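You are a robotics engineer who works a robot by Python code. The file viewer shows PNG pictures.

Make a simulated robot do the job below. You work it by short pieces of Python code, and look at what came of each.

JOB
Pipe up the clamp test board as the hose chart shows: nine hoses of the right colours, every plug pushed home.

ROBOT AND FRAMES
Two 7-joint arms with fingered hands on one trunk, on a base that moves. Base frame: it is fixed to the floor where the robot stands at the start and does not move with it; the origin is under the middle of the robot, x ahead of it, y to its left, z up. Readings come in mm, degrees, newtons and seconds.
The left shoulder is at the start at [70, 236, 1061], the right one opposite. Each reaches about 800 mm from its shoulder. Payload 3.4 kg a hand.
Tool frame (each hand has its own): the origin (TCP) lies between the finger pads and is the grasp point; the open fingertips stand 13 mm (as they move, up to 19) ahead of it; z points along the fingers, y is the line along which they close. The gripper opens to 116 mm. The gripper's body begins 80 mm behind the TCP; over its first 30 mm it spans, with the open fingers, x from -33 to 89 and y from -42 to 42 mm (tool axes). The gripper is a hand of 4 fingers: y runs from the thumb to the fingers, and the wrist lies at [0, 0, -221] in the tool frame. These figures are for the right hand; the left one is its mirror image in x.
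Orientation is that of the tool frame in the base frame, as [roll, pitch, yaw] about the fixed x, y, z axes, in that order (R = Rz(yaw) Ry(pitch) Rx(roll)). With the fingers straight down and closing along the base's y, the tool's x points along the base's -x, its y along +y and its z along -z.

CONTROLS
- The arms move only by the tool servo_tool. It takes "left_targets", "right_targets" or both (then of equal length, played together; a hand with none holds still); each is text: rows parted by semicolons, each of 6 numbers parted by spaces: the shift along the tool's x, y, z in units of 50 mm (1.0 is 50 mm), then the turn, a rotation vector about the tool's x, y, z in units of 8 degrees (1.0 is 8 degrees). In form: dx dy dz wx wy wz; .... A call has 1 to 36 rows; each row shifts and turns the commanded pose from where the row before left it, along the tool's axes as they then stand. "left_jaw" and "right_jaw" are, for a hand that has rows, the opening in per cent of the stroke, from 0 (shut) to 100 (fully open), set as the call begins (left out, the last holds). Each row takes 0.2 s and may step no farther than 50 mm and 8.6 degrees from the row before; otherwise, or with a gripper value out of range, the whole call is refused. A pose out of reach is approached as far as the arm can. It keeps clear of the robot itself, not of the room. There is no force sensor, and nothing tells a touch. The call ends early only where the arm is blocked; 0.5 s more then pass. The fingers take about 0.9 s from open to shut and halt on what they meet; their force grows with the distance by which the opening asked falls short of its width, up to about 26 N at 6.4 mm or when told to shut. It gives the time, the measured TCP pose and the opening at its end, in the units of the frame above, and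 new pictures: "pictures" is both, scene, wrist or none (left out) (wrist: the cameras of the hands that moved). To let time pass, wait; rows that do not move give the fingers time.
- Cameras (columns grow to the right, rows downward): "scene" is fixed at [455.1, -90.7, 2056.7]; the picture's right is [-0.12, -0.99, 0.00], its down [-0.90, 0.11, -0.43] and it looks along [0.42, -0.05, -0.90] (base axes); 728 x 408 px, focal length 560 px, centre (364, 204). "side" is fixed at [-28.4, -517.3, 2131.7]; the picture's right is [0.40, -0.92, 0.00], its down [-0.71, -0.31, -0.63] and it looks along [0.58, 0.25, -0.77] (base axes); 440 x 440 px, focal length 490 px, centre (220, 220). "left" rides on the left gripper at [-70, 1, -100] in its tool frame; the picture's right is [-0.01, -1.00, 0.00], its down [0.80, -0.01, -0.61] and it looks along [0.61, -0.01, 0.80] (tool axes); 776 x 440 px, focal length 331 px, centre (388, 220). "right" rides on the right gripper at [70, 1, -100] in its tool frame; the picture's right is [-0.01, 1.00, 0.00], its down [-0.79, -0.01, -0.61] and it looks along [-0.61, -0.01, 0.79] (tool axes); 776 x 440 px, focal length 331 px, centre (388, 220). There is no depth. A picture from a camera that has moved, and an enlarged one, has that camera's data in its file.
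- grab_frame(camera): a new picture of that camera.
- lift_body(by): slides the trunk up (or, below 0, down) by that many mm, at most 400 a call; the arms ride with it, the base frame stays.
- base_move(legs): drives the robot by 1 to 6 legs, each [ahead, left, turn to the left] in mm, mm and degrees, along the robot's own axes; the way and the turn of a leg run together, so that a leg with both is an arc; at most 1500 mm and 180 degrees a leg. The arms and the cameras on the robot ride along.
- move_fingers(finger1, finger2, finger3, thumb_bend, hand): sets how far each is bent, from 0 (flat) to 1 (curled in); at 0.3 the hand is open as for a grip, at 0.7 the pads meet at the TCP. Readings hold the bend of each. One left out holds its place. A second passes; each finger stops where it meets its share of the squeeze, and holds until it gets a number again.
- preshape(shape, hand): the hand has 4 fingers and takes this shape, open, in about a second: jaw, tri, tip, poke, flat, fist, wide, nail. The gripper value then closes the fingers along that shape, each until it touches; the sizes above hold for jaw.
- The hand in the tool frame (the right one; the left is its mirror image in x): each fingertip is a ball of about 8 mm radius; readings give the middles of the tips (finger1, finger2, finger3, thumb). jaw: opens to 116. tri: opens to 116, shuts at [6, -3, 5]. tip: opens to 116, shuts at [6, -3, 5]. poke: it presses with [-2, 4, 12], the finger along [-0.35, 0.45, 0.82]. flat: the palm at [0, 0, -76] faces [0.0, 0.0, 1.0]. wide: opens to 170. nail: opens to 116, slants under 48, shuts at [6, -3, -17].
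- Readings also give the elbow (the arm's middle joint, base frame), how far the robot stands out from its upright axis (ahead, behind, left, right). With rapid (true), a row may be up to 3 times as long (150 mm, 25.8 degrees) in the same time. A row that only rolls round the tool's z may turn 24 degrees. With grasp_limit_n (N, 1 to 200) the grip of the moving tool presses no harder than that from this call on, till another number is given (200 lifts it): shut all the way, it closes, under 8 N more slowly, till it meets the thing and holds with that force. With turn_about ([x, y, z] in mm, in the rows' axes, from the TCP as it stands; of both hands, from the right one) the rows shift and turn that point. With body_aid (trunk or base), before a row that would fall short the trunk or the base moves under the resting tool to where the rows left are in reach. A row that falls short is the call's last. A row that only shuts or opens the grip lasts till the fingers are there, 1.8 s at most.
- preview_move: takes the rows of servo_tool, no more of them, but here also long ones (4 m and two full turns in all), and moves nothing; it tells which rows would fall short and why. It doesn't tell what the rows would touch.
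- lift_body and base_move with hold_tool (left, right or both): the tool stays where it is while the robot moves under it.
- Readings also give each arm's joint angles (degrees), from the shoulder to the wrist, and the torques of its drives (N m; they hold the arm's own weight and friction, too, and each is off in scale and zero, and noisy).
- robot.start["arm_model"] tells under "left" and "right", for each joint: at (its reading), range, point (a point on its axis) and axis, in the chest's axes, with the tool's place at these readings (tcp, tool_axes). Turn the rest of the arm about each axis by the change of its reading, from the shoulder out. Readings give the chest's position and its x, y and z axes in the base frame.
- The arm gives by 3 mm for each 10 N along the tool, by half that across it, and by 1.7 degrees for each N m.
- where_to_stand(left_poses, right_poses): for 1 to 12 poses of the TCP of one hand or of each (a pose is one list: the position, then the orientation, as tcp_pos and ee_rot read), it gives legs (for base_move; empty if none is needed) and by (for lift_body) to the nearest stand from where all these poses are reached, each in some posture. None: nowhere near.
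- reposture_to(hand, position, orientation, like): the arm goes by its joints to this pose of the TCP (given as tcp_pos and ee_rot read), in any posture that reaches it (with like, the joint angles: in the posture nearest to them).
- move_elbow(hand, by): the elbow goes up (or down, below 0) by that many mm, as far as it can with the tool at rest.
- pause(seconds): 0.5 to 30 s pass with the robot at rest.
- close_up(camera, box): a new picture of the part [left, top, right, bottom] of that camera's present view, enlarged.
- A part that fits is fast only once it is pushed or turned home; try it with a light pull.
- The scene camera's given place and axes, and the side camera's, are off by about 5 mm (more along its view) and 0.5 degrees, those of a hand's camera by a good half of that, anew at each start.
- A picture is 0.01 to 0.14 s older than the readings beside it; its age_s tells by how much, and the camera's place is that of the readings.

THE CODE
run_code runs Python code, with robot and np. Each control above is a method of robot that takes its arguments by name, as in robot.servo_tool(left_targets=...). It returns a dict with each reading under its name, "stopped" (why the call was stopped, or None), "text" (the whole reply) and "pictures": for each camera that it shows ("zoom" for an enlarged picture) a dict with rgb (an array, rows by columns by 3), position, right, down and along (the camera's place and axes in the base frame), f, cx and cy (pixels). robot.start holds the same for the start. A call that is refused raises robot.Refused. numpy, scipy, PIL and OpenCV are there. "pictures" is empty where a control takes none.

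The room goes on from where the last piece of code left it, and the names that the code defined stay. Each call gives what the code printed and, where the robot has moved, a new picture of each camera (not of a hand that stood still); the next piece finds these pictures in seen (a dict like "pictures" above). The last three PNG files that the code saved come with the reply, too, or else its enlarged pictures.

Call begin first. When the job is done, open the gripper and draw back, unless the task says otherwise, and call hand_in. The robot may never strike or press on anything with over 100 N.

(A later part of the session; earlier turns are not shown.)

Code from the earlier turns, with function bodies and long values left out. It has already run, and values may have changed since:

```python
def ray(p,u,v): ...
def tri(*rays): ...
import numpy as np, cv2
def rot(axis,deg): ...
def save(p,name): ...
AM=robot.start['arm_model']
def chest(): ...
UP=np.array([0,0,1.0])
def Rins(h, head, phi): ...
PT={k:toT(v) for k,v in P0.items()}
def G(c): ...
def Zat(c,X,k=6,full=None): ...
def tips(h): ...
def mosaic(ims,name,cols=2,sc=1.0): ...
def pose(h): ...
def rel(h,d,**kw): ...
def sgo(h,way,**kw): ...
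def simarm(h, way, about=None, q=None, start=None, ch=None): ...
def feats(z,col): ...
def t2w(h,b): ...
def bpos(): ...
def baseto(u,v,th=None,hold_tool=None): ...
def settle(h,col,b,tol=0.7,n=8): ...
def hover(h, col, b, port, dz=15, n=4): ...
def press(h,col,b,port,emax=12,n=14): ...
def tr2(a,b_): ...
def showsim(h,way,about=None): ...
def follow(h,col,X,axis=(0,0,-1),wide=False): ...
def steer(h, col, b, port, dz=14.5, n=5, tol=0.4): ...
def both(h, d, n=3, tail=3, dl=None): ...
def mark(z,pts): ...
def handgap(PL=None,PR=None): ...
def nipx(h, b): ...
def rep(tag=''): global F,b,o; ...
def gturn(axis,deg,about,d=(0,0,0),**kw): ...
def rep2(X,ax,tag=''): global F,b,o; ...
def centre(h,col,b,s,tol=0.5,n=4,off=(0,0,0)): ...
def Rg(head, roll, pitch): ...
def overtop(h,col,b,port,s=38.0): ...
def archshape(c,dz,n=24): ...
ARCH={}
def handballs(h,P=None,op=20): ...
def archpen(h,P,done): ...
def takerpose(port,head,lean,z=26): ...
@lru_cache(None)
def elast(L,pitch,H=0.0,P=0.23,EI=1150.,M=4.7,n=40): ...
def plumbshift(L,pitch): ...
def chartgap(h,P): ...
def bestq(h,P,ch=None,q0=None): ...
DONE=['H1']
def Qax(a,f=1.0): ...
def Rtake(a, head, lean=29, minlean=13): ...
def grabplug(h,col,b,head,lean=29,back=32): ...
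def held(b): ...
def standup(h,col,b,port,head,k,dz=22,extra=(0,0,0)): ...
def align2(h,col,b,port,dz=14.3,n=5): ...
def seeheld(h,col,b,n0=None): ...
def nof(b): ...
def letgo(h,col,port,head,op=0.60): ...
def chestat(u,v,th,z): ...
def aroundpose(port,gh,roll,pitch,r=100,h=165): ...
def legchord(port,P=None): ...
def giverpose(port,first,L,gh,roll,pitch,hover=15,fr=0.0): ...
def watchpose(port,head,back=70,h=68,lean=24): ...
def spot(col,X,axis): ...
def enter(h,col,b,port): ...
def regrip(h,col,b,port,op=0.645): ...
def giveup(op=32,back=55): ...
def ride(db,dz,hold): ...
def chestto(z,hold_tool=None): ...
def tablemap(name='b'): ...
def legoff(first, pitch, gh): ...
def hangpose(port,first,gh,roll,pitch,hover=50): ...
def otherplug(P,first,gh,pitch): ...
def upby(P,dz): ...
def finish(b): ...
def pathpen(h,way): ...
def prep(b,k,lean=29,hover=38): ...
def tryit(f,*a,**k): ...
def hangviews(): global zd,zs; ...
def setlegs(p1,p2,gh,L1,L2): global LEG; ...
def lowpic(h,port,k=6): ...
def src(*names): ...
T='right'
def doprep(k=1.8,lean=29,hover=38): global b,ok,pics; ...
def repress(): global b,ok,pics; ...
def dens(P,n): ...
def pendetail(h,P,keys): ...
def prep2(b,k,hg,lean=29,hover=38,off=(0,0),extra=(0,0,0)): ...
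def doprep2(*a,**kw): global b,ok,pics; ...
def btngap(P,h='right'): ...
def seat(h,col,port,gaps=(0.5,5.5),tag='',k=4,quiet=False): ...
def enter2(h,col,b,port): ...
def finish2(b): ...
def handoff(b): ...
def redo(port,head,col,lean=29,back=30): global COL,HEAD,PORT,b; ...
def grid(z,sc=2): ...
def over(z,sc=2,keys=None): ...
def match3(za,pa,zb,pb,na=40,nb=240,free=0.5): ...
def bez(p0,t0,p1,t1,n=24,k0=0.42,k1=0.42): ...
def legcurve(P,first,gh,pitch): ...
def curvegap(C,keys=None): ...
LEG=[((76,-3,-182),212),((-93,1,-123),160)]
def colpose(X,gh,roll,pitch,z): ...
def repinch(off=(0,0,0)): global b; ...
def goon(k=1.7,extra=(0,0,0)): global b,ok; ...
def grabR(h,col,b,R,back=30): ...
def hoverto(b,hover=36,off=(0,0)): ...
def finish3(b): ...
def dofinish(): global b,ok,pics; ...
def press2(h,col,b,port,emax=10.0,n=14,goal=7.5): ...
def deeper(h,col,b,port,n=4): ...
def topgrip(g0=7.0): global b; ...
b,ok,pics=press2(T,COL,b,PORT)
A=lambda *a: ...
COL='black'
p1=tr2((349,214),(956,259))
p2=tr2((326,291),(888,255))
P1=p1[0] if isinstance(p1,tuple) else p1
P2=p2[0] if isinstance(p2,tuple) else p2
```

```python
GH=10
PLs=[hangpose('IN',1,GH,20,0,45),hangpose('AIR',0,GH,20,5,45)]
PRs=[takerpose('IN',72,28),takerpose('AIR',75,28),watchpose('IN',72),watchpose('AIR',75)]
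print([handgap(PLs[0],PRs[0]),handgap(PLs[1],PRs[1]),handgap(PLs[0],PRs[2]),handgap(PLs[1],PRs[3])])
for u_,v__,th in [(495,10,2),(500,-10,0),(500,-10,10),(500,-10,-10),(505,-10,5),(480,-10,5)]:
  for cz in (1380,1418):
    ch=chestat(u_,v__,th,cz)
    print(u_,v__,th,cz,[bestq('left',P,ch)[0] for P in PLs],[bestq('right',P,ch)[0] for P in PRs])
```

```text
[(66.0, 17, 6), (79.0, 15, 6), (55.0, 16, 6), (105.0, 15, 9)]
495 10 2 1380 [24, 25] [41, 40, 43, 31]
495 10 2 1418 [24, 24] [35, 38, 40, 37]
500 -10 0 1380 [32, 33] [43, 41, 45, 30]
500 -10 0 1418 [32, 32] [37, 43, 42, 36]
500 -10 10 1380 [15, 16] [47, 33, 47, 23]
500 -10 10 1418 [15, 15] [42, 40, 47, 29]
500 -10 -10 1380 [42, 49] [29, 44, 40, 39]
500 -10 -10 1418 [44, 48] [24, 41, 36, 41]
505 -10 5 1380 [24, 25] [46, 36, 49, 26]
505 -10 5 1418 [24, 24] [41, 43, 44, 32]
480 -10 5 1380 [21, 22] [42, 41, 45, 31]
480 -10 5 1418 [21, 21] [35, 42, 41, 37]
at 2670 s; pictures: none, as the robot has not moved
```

```python
baseto(500,-10,0,hold_tool='both')
PORT='IN'; HEAD=72; GH=10
PL=hangpose('IN',1,GH,20,0,45)
way=[(A(960,390,1380),Rg(0,20,0)),(A(900,150,1395),Rg(0,22,0)),(A(920,-105,1390),Rg(10,22,0)),(PL[0]+A(0,0,110),PL[1])]
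showsim('left',way)
a_=pose('left')
for w in way:
    print([min(curvegap(legcurve((a_[0]+(w[0]-a_[0])*f,w[1]),1,5,0))) for f in np.linspace(0,1,8)]); a_=w
print(pose('right'))
```

```text
base [498.4  -7.2] 0.2 chest z 1417.5
left q [109, 8, -92, 73, -68, 76, -15] margin 4 err 0 elb [ 833.  235. 1504.] wr [ 982.  -28. 1543.] | every row is in reach
[236, 236, 234, 232, 231, 230, 229, 229]
[229, 195, 161, 127, 94, 62, 35, 25]
[26, 23, 27, 26, 26, 8, 23, 51]
[51, 52, 56, 63, 71, 79, 82, 76]
(array([ 985.8, -122.4, 1214.8]), array([[-0.6, -0.7,  0.3],
       [-0.6,  0.7,  0.3],
       [-0.4, -0. , -0.9]]))
at 2675 s; pictures: scene, side
```

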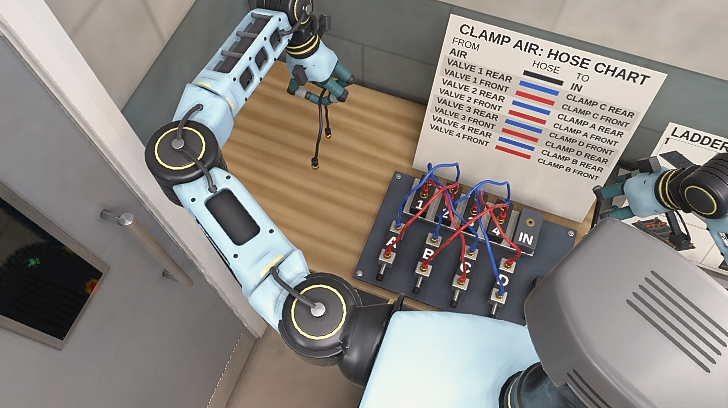

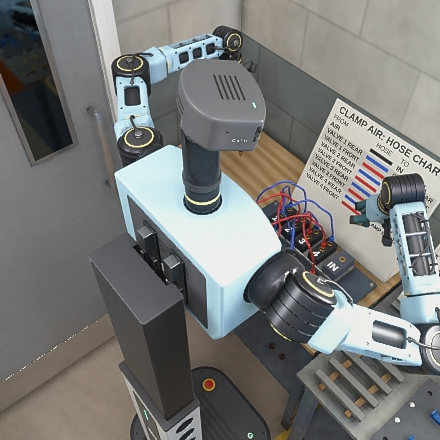

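```python
W=watchpose('IN',72,120,110,24)
print(W[0], btngap(W), chartgap('right',W), archpen('right',W,DONE))
wayR=[(A(975,-190,1150),Rins('right',60,24)),W]
showsim('right',wayR); print(pathpen('right',wayR))
for zz,ro in [(1385,22),(1385,30),(1370,30)]:
    way=[(A(940,390,zz-10),Rg(0,ro-5,0)),(A(845,160,zz),Rg(0,ro,0)),(A(845,-110,zz),Rg(10,ro,0)),(PL[0]+A(-10,-15,100),PL[1])]
    showsim('left',way)
    a_=pose('left')
    for w in way:
        print([min(curvegap(legcurve((a_[0]+(w[0]-a_[0])*f,w[1]),1,5,0))) for f in np.linspace(0,1,8)]); a_=w
```

```text
[1000.  -178.2 1017.8] (145.3, 20) 110 {'H1': 212, 'H2': 238, 'H3': 291, 'H4': 279, 'H6': 114, 'H5': 169, 'H7': 175, 'H8': 170}
right q [33, 42, -47, 90, 67, -70, -132] margin 24 err 0 elb [ 707. -412. 1247.] wr [ 972. -264. 1220.] | every row is in reach
[153, 114]
left q [109, 6, -93, 74, -67, 74, -13] margin 4 err 0 elb [ 833.  227. 1504.] wr [ 972.  -43. 1533.] | left hand would fall short: row 7, 8 (row 7: the arm would meet the other arm; short by 39.0 mm and 0.0 degree
[235, 235, 231, 229, 226, 224, 223, 222]
[223, 189, 155, 123, 93, 67, 52, 41]
[43, 30, 33, 28, 40, 35, 53, 64]
[64, 48, 38, 37, 46, 61, 79, 86]
left q [110, 6, -94, 74, -66, 74, -13] margin 6 err 0 elb [ 832.  226. 1507.] wr [ 972.  -43. 1533.] | left hand would fall short: row 7, 8 (row 7: the arm would meet the other arm; short by 19.0 mm and 1.0 degree
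[237, 237, 233, 230, 227, 226, 224, 223]
[224, 190, 157, 124, 94, 68, 53, 41]
[43, 29, 33, 27, 40, 34, 52, 63]
[64, 48, 38, 37, 46, 61, 79, 86]
left q [109, 6, -94, 74, -67, 74, -13] margin 8 err 0 elb [ 832.  226. 1505.] wr [ 972.  -43. 1533.] | left hand would fall short: row 7 (row 7: the arm would meet the other arm; short by 101.0 mm and 7.0 degrees;
[237, 236, 232, 229, 226, 224, 222, 221]
[222, 187, 153, 120, 89, 61, 44, 30]
[32, 19, 25, 15, 32, 20, 42, 54]
[56, 41, 32, 34, 45, 61, 78, 86]
at 2679 s; pictures: scene, side
```

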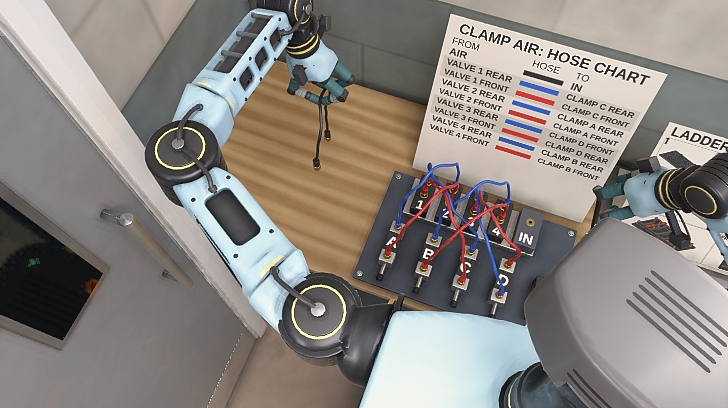

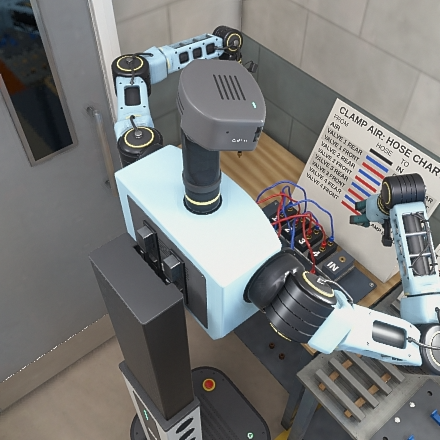

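```python
sgo('right',wayR)
for zz,ro,uu in [(1385,30,850),(1385,30,870),(1390,35,880)]:
    way=[(A(940,390,zz-10),Rg(0,ro-5,0)),(A(uu,160,zz),Rg(0,ro,0)),(A(uu,-115,zz),Rg(10,ro,0)),(PL[0]+A(-10,-25,100),PL[1])]
    showsim('left',way)
    s_=simarm('left',way)
    qs=np.array([x[0] for x in s_]); print(qs.min(0).round(),qs.max(0).round())
    a_=pose('left')
    for w in way:
        print([min(curvegap(legcurve((a_[0]+(w[0]-a_[0])*f,w[1]),1,5,0))) for f in np.linspace(0,1,8)]); a_=w
print([j['range'] for j in AM['left']['joints']] if 'joints' in AM['left'] else AM['left'])
```

```text
left q [109, 4, -94, 71, -66, 74, -13] margin 6 err 0 elb [ 831.  216. 1506.] wr [ 972.  -53. 1533.] | every row is in reach
[ 94.   4. -94.  71. -73.  64. -84.] [118.  79. -81. 125. -51. 109.  11.]
[237, 237, 233, 230, 227, 226, 224, 223]
[224, 190, 157, 124, 94, 67, 50, 40]
[42, 26, 29, 25, 36, 33, 49, 62]
[64, 50, 43, 44, 53, 67, 84, 95]
left q [109, 4, -94, 71, -66, 74, -13] margin 6 err 0 elb [ 831.  216. 1506.] wr [ 972.  -53. 1533.] | every row is in reach
[ 94.   4. -94.  71. -73.  65. -84.] [117.  78. -81. 121. -52. 109.   7.]
[237, 237, 233, 230, 227, 226, 224, 223]
[224, 191, 158, 125, 94, 65, 41, 36]
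[38, 18, 19, 18, 25, 29, 33, 53]
[54, 47, 45, 49, 59, 72, 86, 95]
left q [110, 4, -95, 71, -65, 73, -13] margin 6 err 0 elb [ 830.  216. 1509.] wr [ 972.  -53. 1533.] | every row is in reach
[ 94.   4. -95.  71. -72.  60. -85.] [116.  79. -81. 120. -50. 109.   6.]
[238, 237, 234, 231, 229, 227, 226, 225]
[226, 193, 160, 128, 97, 67, 42, 33]
[34, 20, 20, 22, 26, 30, 30, 52]
[55, 49, 49, 53, 62, 74, 88, 95]
{'at': [145.07, 11.98, -127.66, 44.1, -38.07, 115.09, -64.46], 'range': [[-66.0, 170.0], [-23.0, 147.0], [-147.0, 147.0], [2.0, 144.0], [-164.0, 164.0], [-115.0, 115.0], [-172.0, 172.0]], 'point': [[67.6, 169.7, 0.2], [67.6, 236.6, 0.1], [113.4, 253.7, 66.0], [237.3, 271.3, 213.7], [315.4, 253.5, 275.7], [483.6, 173.1, 364.1], [483.9, 173.0, 309.1]], 'axis': [[0.0, -1.0, 0.0005], [-0.8212, 0.0003, 0.5706], [-0.5582, -0.2079, -0.8032], [0.5778, 0.5974, -0.5562], [-0.8153, 0.3897, -0.4283], [0.4308, 0.9025, 0.0012], [-0.0047, 0.0009, 1.0]], 'slides': [False, False, False, False, False, False, False], 'tcp': [484.7, 172.9, 142.7], 'tool_axes': [[-1.0, -0.0004, -0.0047], [-0.0004, 1.0, -0.0009], [0.0047, -0.0009, -1.0]]}
at 2682 s; pictures: scene, right, side
```

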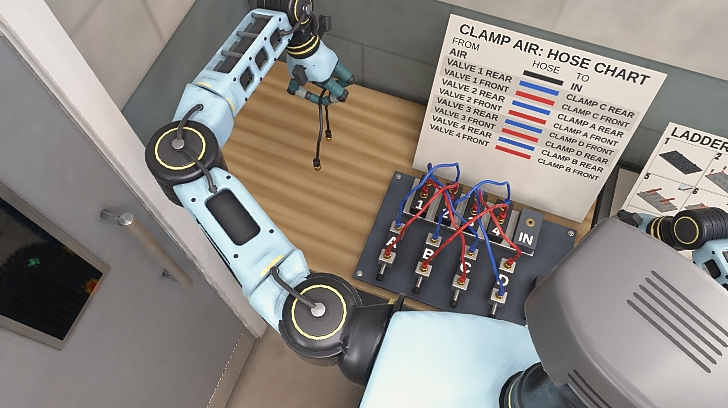

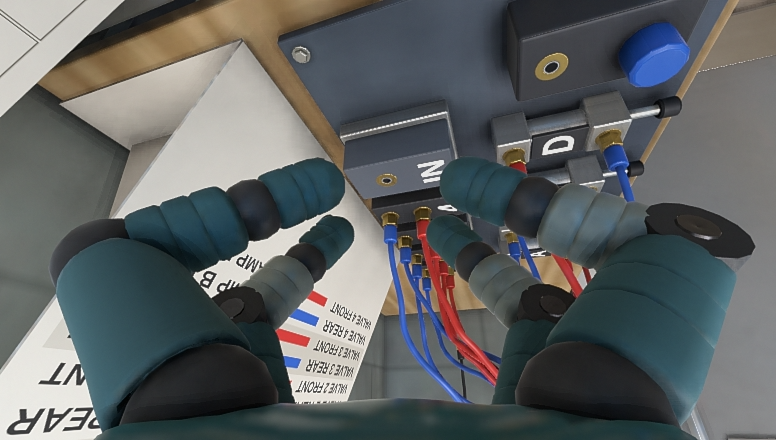

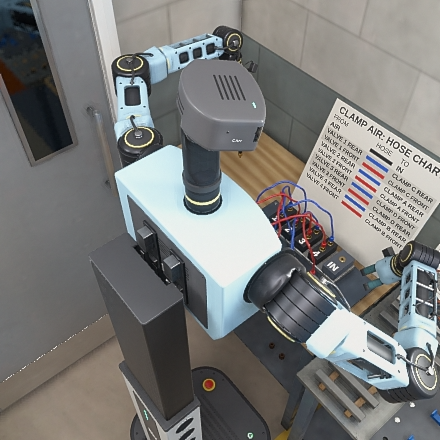

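```python
zz,ro,uu=1392,30,850
way=[(A(940,370,zz-10),Rg(0,ro-5,0)),(A(uu,160,zz),Rg(0,ro,0)),(A(uu,-115,zz),Rg(10,ro,0)),(PL[0]+A(-10,-25,100),PL[1])]
sgo('left',way[:2],step=18)
tips('left'); print(pose('left')[0])
```

```text
bend [0.74, 0.75, 0.75, 0.52] tips [[-18.6, 10.3, -17.0], [19.0, 7.4, -18.1], [19.1, -8.2, -17.8], [-18.7, -8.8, -16.6]]
[ 849.1  159.3 1392.7]
at 2688 s; pictures: scene, left, side
```

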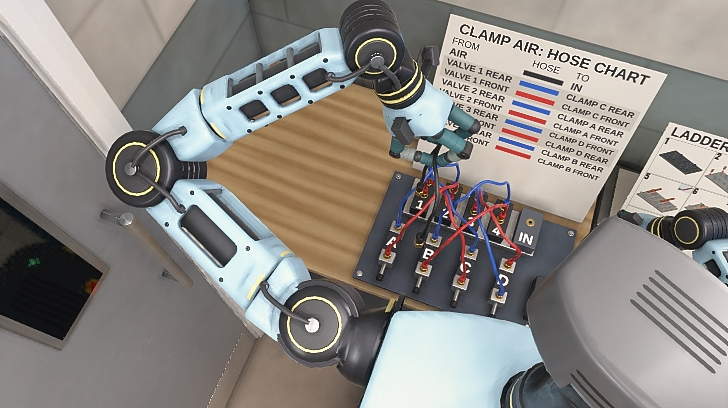

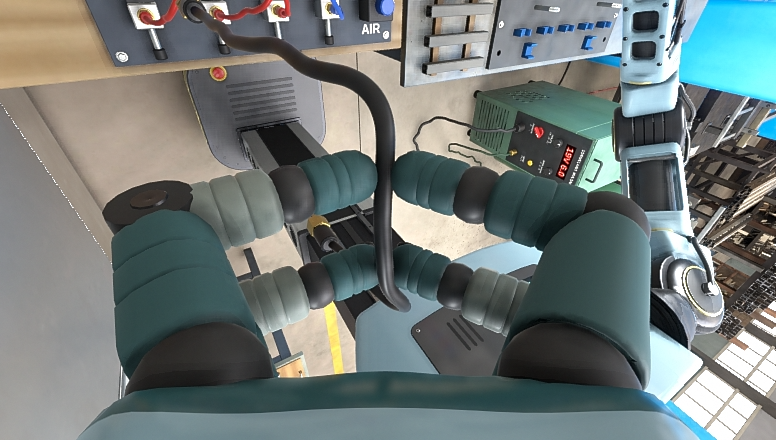

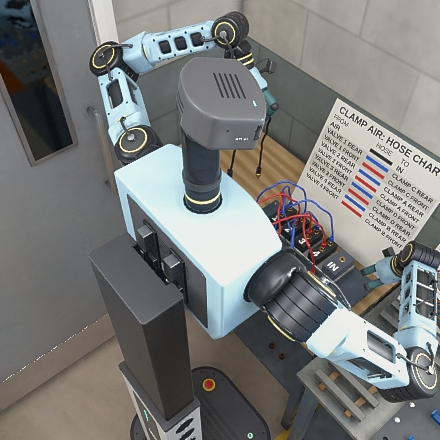

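```python
sgo('left',way[2:]+[(PL[0]+A(-3,-8,40),PL[1])],step=16)
robot.pause(seconds=2)
tips('left'); print(pose('left')[0])
z=G('right')
```

```text
bend [0.74, 0.75, 0.75, 0.52] tips [[-18.6, 10.3, -17.0], [19.0, 7.4, -18.1], [19.1, -8.2, -17.8], [-18.7, -8.8, -16.6]]
[ 991.9 -111.3 1266. ]
at 2701 s; pictures: scene, left, side
```

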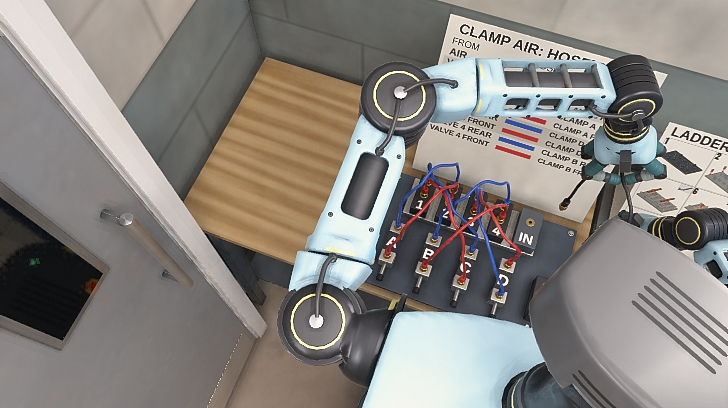

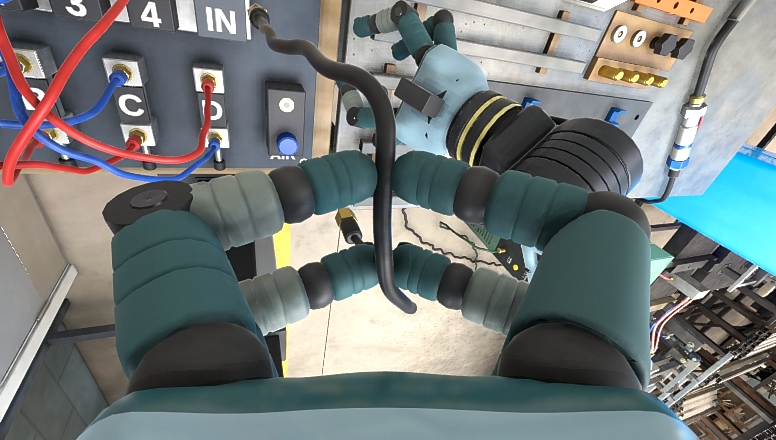

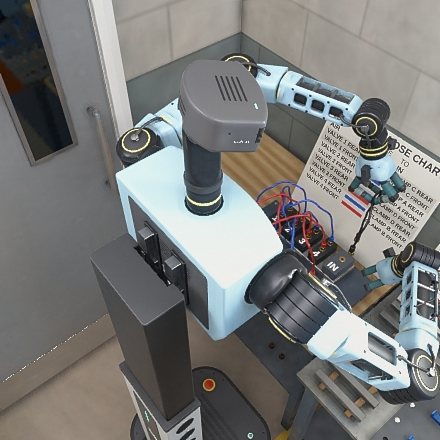

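```python
sgo('left',[PL],step=12)
W=watchpose('IN',72,75,68,24)
print(handgap(PL,W), chartgap('right',W))
sgo('right',[W],step=15)
robot.pause(seconds=2)
z=G('right')
zz_=Zat('right',PT['IN']+[0,0,45],2.5); save(zz_,'a')
```

```text
(58.0, 16, 6) 82
at 2710 s; pictures: scene, right, left, side, a.png
```

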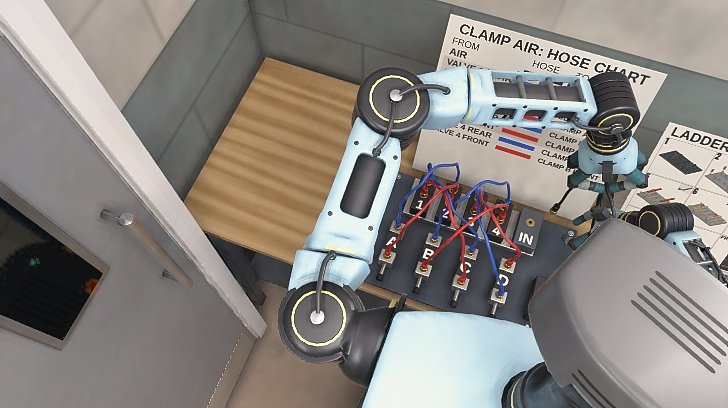

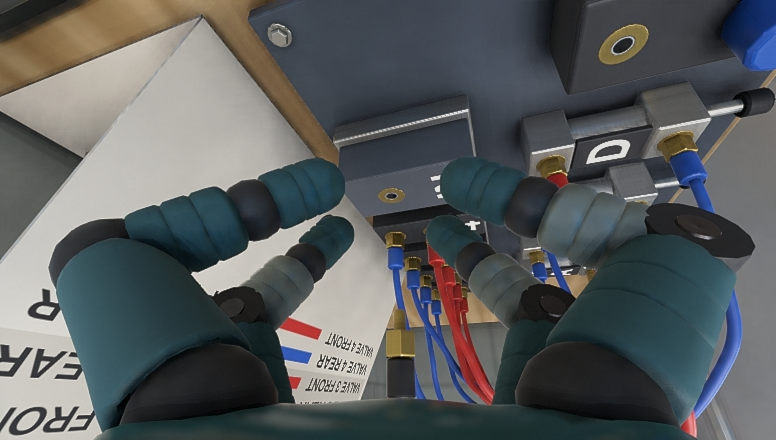

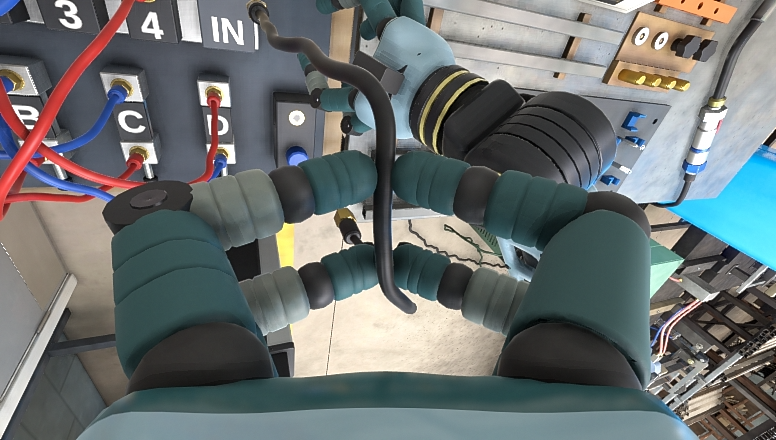

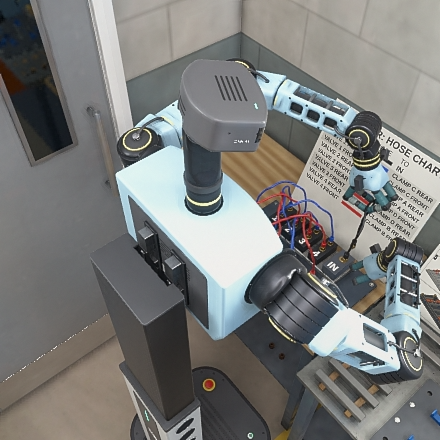

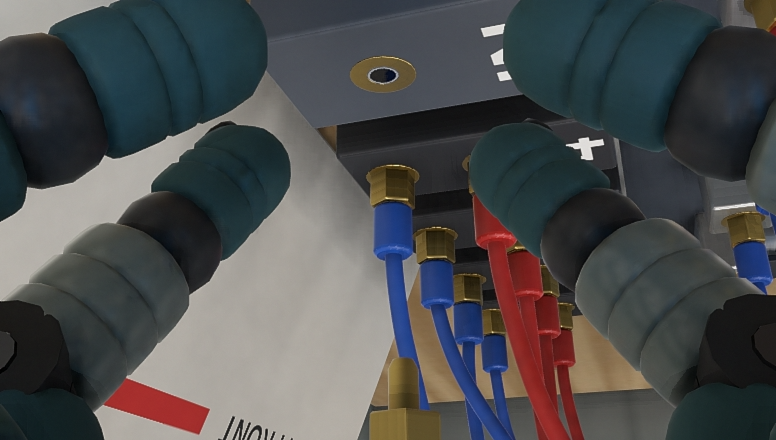

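```python
zr=G('right'); zsn=G('scene'); zl=G('left')
X=tri(ray(zr,400,331),ray(zsn,555,209))
print(X, tri(ray(zr,400,345),ray(zl,256,9)))
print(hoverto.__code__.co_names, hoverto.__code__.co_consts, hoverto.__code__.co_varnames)
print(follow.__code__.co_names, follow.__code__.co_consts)
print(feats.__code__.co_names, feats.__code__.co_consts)
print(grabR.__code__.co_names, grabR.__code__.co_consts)
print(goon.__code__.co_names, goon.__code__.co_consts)
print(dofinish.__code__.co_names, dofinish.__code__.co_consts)
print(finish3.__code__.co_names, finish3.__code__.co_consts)
```

```text
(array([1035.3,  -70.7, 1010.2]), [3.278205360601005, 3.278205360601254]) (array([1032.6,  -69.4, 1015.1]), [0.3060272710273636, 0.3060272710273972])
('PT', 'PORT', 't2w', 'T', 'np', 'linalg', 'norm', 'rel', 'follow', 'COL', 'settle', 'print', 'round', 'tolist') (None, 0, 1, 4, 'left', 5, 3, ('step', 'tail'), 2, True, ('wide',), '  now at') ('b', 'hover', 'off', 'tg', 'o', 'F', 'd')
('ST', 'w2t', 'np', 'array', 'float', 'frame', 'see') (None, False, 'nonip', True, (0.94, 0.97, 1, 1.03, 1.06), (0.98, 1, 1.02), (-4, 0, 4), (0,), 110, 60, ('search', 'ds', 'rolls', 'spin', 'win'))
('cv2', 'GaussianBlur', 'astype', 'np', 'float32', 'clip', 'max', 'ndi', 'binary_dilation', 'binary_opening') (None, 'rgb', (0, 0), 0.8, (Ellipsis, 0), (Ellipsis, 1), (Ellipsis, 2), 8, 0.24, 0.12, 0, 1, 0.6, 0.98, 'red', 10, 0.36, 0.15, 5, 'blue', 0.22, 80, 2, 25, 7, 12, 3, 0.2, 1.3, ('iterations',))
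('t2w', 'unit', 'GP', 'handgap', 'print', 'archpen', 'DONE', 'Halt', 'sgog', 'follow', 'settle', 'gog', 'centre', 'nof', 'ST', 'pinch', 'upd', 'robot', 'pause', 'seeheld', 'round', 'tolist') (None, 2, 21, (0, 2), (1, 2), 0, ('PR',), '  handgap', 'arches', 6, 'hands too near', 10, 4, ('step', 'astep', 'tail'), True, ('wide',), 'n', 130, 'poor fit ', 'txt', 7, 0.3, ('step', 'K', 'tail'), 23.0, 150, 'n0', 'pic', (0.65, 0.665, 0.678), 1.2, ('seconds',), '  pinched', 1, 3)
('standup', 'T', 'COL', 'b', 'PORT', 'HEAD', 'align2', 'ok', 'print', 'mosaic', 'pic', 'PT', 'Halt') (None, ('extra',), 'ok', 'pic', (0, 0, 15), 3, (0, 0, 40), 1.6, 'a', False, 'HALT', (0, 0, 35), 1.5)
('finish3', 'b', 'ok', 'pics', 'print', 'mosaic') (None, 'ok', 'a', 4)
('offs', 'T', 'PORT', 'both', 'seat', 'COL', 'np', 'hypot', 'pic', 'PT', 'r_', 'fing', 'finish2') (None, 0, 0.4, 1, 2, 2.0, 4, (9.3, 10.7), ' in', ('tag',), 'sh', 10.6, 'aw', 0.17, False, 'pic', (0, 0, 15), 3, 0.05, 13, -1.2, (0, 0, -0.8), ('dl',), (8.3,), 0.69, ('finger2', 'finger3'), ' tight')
at 2710 s; pictures: none, as the robot has not moved
```

```python
P0=pose('left'); 
PLn=(P0[0]+A(8,22,-55),P0[1])
print(handgap(PLn,pose('right')), handgap(PLn,takerpose('IN',72,28)), archpen('left',PLn,DONE))
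rel('left',[8,22,-55],step=8)
robot.pause(seconds=2)
b=follow(T,COL,PT[PORT]+[0,0,45],(0,0,-1),wide=True); print(b['txt'])
b=settle(T,COL,b); print(b['txt'], t2w(T,b))
mosaic([b['pic']],'a',1)
```

```text
(44.0, 15, 6) (32.0, 16, 6) {'H1': 174, 'H2': 175, 'H3': 190, 'H4': 189, 'H6': 85, 'H5': 120, 'H7': 119, 'H8': 125}
s 14.1 n -74.1 y 3.9 phi 31.2 yaw 0.2 fit 160/199 sc 0.66
  settled amp 0.5 after 0 s 17.2 n -73.4 y 4.0 phi 28.9 yaw 0.4 fit 167/199 sc 0.67
s 17.2 n -73.4 y 4.0 phi 28.9 yaw 0.4 fit 167/199 sc 0.67 (array([1038.9,  -48.4,  954.8]), array([[ 0.7, -0.7, -0. ],
       [-0.7, -0.7, -0.1],
       [ 0. ,  0.1, -1. ]]))
at 2716 s; pictures: scene, left, side, a.png
```

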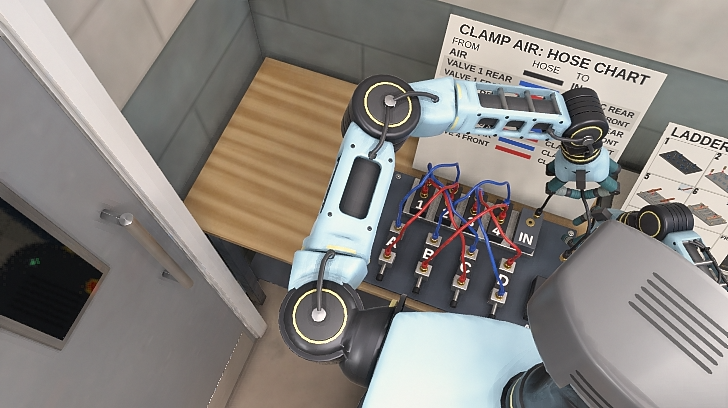

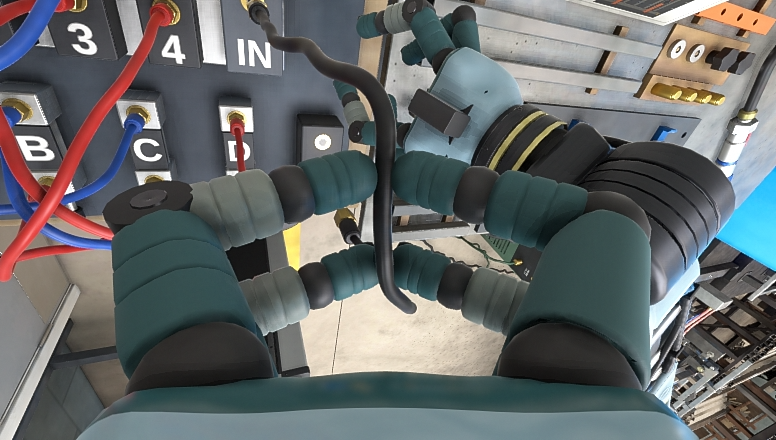

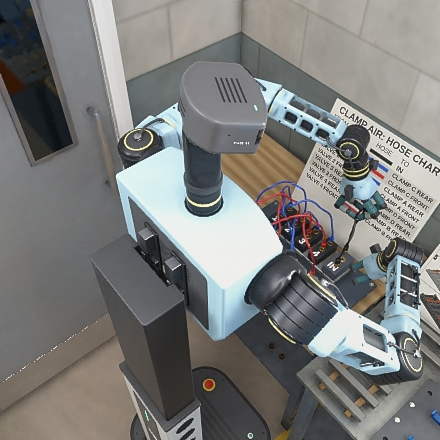

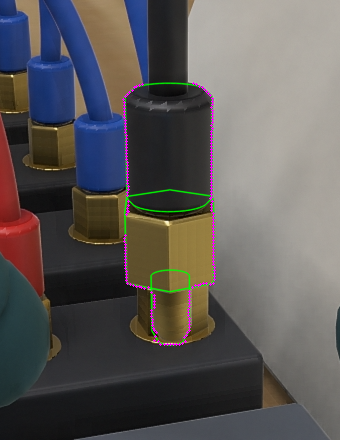

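```python
b=hoverto(b,35,(0,0))
b,pics=grabR(T,COL,b,Rins('right',HEAD,27))
print(b['txt'], nof(b))
mosaic(pics,'a',4)
tips('left'); print(handgap())
```

```text
err left [ 2.7  1.5 -0.5] 0.2
  settled amp 0.6 after 0 s 31.4 n -75.7 y 0.3 phi 24.2 yaw -0.2 fit 172/192 sc 0.77
  now at [ 0.7 -0.3 35.5] [0.004, -0.006, -1.0]
  handgap (2.0, 16, 6) arches {'H1': 109, 'H2': 155, 'H3': 171, 'H4': 162, 'H6': 41, 'H5': 106, 'H7': 56, 'H8': 48}
Traceback (most recent call last):
  File "code317", line 2, in <module>
    b,pics=grabR(T,COL,b,Rins('right',HEAD,27))
           ~~~~~^^^^^^^^^^^^^^^^^^^^^^^^^^^^^^^
  File "code271", line 4, in grabR
    if hg[0]<6: raise Halt('hands too near')
                ^^^^^^^^^^^^^^^^^^^^^^^^^^^^
Halt: hands too near
at 2719 s; pictures: scene, left, side, 5857_zoom.png, 5859_zoom.png, 5861_zoom.png
```

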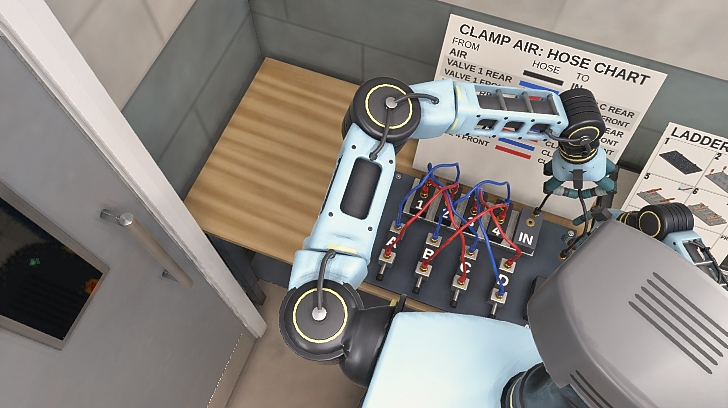

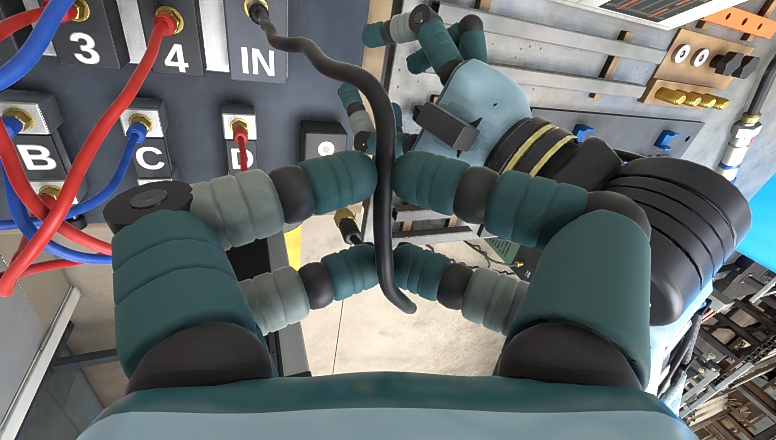

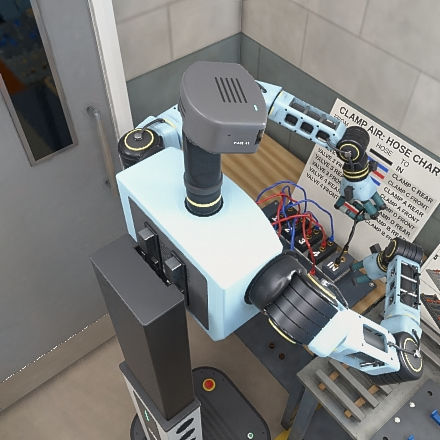

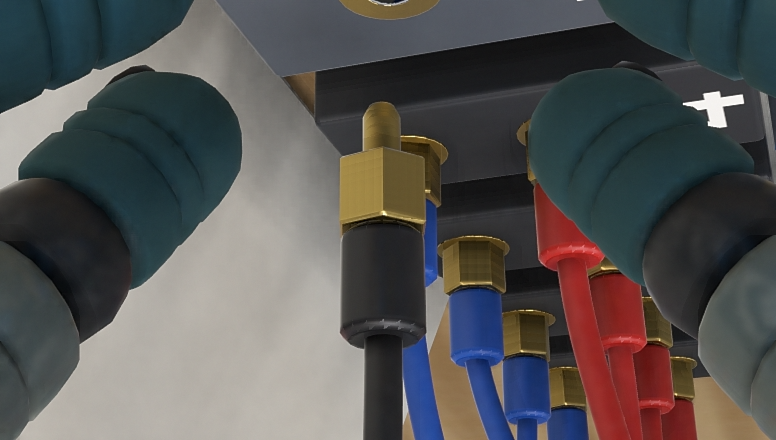

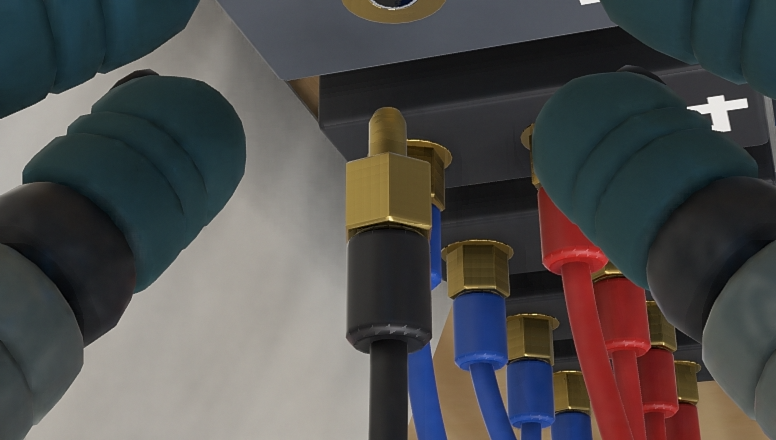

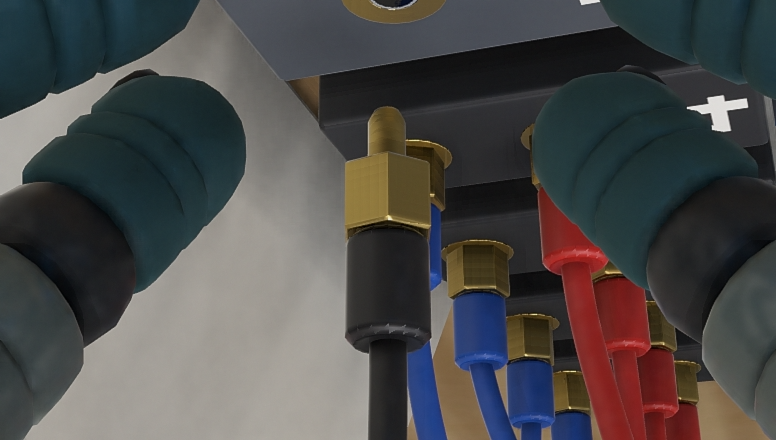

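```python
P0=pose('left'); o_,F_=t2w(T,b)
pin=P0[0]+P0[1]@A(0,0,-15)
off0=o_-pin
print(P0[0],off0)
def gpose(gh,roll,pitch=0,dz=0):
    R=Rg(gh,roll,pitch); of=rot(UP,gh-10)@off0
    return (o_-of-R@A(0,0,-15)+A(0,0,dz),R)
for gh in (10,0,-10):
  for roll in (20,30,38):
    P=gpose(gh,roll)
    out=[]
    for head in (72,82):
      for lean in (27,29):
        PR=takerpose('IN',head,lean,35+21)
        out.append(handgap(P,PR)[0])
    print(gh,roll,np.round(P[0]),out,'arch',min(archpen('left',gpose(gh,roll,0,-35),DONE).values()),'near leg',curvegap(legcurve(gpose(gh,roll,0,-30),0,gh,0),['H5','H6']),bestq('left',P)[0])
for head in (72,78,82): 
    PR=takerpose('IN',head,28); print(head,bestq('right',PR),chartgap('right',PR))
```

```text
[1007.8  -77.7 1160.3] [  36.9   26.6 -228. ]
10 20 [1008.  -78. 1160.] [1.0, 9.0, 10.0, 18.0] arch 44 near leg [87, 53] 36
10 30 [1008.  -80. 1161.] [8.0, 15.0, 16.0, 24.0] arch 35 near leg [87, 53] 43
10 38 [1009.  -82. 1163.] [13.0, 21.0, 21.0, 29.0] arch 29 near leg [88, 54] 47
0 20 [1003.  -71. 1160.] [10.0, 18.0, 12.0, 20.0] arch 39 near leg [63, 34] 37
0 30 [1003.  -73. 1161.] [16.0, 24.0, 19.0, 27.0] arch 30 near leg [63, 34] 43
0 38 [1003.  -75. 1163.] [21.0, 29.0, 24.0, 32.0] arch 23 near leg [64, 35] 47
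-10 20 [ 999.  -63. 1160.] [13.0, 20.0, 17.0, 25.0] arch 37 near leg [42, 16] 37
-10 30 [ 999.  -66. 1161.] [19.0, 27.0, 23.0, 31.0] arch 27 near leg [42, 16] 42
-10 38 [ 998.  -67. 1163.] [24.0, 32.0, 29.0, 36.0] arch 21 near leg [42, 16] 45
72 (39, [47, 22, -73, 61, 75, -49, -133], [772.0, -323.0, 1241.0]) 46
78 (28, [49, 20, -74, 56, 80, -51, -143], [779.0, -315.0, 1245.0]) 38
82 (22, [50, 18, -73, 53, 83, -53, -150], [782.0, -307.0, 1247.0]) 34
at 2719 s; pictures: none, as the robot has not moved
```

```python
GH=3; HEAD=79
P=gpose(GH,33,0,6)
sgo('left',[P],step=8,astep=3)
sgo('right',[watchpose('IN',HEAD,70,62,25)],step=10,astep=4)
robot.pause(seconds=1.5)
b=follow(T,COL,PT[PORT]+[0,0,41],(0,0,-1),wide=True); print(b['txt'])
b=settle(T,COL,b); print(b['txt'], t2w(T,b))
mosaic([b['pic']],'a',1)
```

```text
s 17.7 n -67.1 y -2.8 phi 27.1 yaw 0.5 fit 157/209 sc 0.66
  settled amp 0.3 after 0 s 17.6 n -67.0 y -3.0 phi 27.2 yaw 0.6 fit 149/209 sc 0.68
s 17.6 n -67.0 y -3.0 phi 27.2 yaw 0.6 fit 149/209 sc 0.68 (array([1045.9,  -50.2,  952.6]), array([[ 1. ,  0.3, -0. ],
       [ 0.3, -1. , -0. ],
       [-0. ,  0. , -1. ]]))
at 2727 s; pictures: scene, right, left, side, a.png
```

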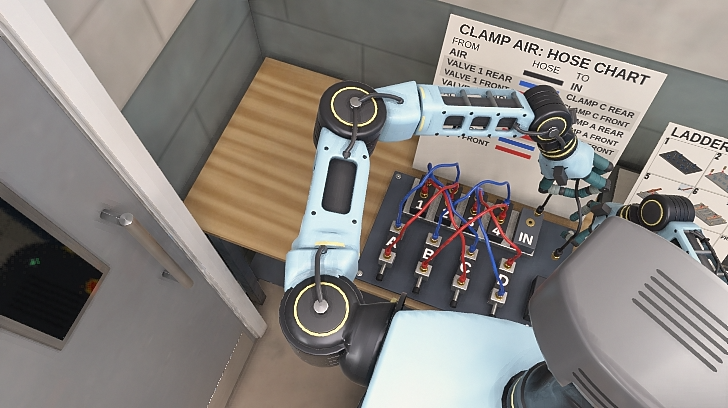

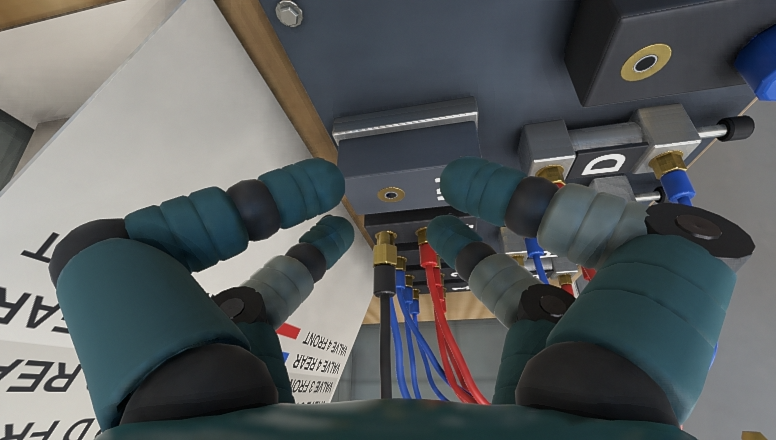

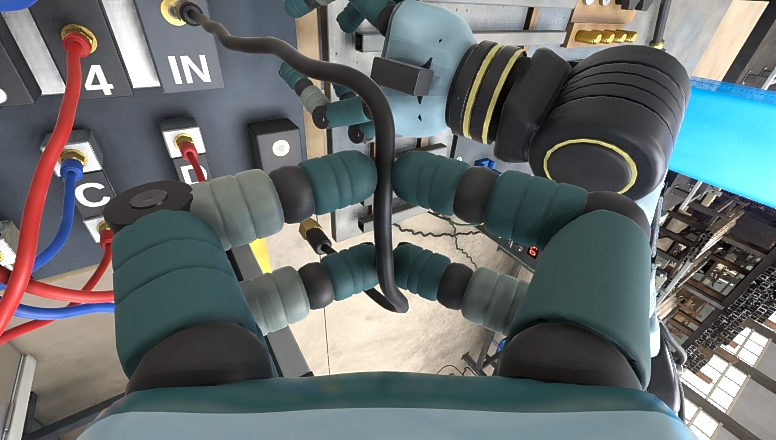

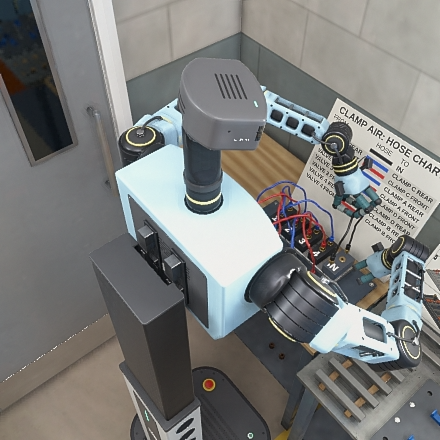

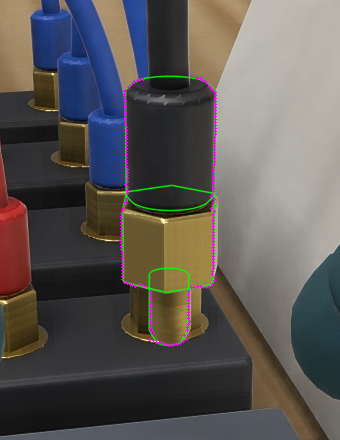

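```python
b=hoverto(b,35,(0,0))
b,pics=grabR(T,COL,b,Rins('right',HEAD,28))
print(b['txt'], nof(b))
mosaic(pics,'a',4)
tips('left'); print(handgap())
```

```text
settled amp 0.2 after 1 s 26.0 n -69.6 y 1.1 phi 25.7 yaw 0.1 fit 140/202 sc 0.76
  now at [-0.5 -0.8 35.1] [-0.006, -0.011, -1.0]
  handgap (26.0, 12, 6) arches {'H1': 115, 'H2': 160, 'H3': 174, 'H4': 165, 'H6': 43, 'H5': 111, 'H7': 56, 'H8': 51}
  settled amp 0.4 after 0 s 20.3 n -30.8 y -0.1 phi 28.5 yaw 0.2 fit 158/243 sc 0.76
  settled amp 0.1 after 0 s 21.2 n -5.3 y -0.4 phi 28.6 yaw -0.2 fit 201/273 sc 0.79
  centred s 22.3 n 0.8 y 0.4 phi 28.4 yaw -0.2 fit 201/273 sc 0.76
tips [[-19.0, 13.2, 5.1], [-19.0, -11.2, 3.8]]
  pinched s 22.2 n -2.5 y -1.2 phi 16.1 yaw 2.3 fit 141/190 sc 0.60 [-0.002, 0.21, -0.978]
s 22.2 n -2.5 y -1.2 phi 16.1 yaw 2.3 fit 141/190 sc 0.60 -2.5003759315044087
bend [0.74, 0.75, 0.75, 0.52] tips [[-18.6, 10.3, -17.0], [19.0, 7.4, -18.1], [19.1, -8.2, -17.8], [-18.7, -8.8, -16.6]]
(23.0, 12, 6)
at 2752 s; pictures: scene, right, left, side, a.png
```

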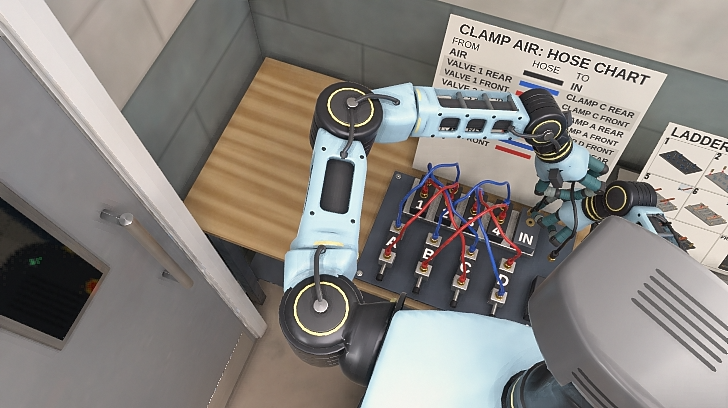

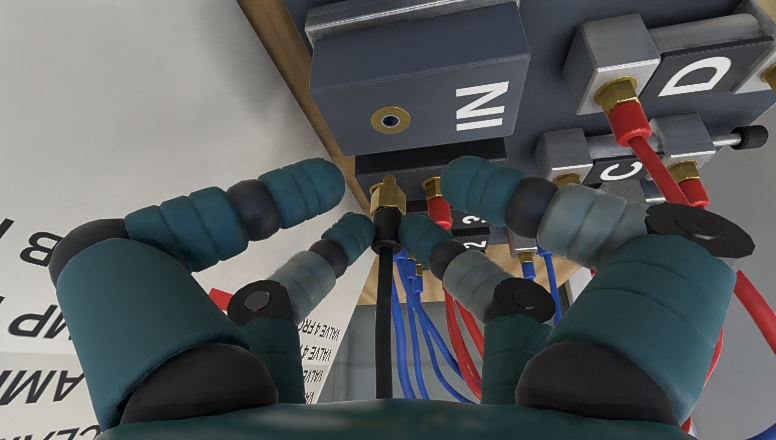

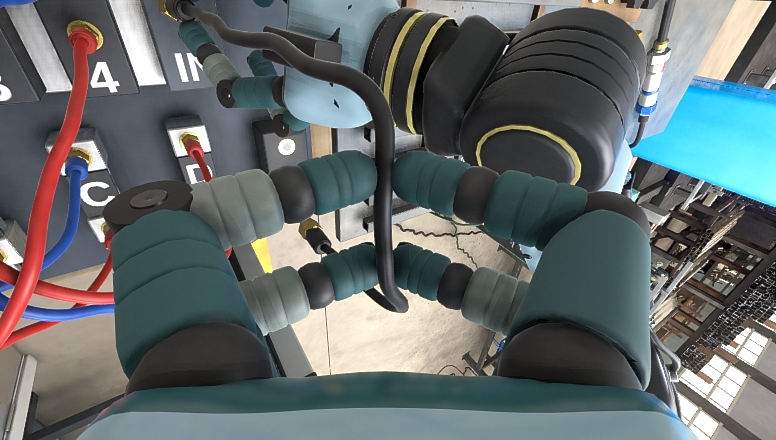

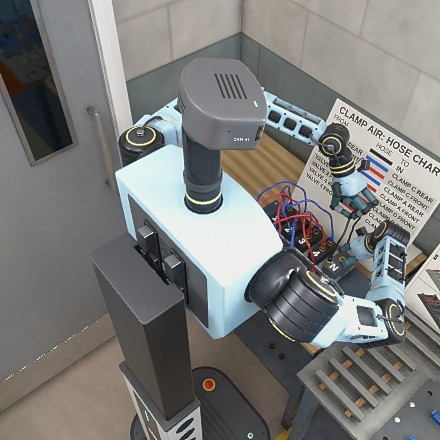

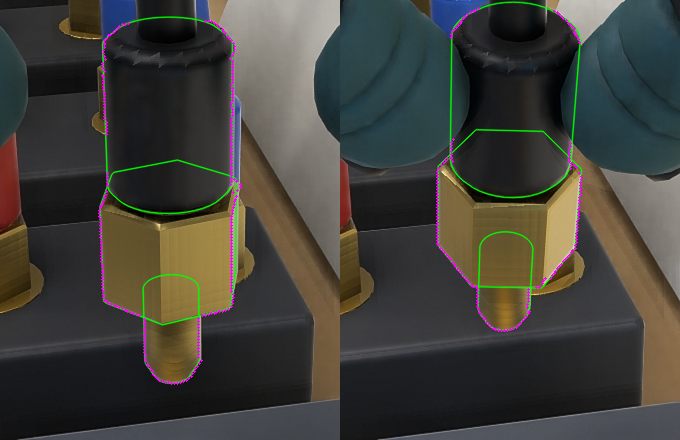

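```python
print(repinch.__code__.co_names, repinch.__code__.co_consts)
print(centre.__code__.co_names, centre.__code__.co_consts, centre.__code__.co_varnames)
r_=repinch()
print(b['txt'], nof(b))
```

```text
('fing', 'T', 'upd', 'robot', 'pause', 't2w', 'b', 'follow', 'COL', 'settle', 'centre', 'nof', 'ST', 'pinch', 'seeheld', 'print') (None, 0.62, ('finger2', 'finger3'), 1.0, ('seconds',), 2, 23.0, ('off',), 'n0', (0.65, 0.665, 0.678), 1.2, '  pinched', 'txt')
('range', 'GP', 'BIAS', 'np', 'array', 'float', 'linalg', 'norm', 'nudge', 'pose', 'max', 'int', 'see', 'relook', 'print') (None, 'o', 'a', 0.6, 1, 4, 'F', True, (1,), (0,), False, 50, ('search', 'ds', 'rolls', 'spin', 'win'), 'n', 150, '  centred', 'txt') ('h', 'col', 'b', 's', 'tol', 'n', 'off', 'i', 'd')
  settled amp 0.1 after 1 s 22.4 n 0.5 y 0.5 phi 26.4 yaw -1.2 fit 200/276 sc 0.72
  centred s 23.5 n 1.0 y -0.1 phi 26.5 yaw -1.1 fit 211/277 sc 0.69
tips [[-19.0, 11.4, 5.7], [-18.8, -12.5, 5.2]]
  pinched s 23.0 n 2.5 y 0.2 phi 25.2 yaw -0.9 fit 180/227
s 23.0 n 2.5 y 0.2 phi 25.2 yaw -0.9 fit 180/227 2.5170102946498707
at 2775 s; pictures: scene, side, 5944_zoom.png, 5947_zoom.png, 5952_zoom.png
```

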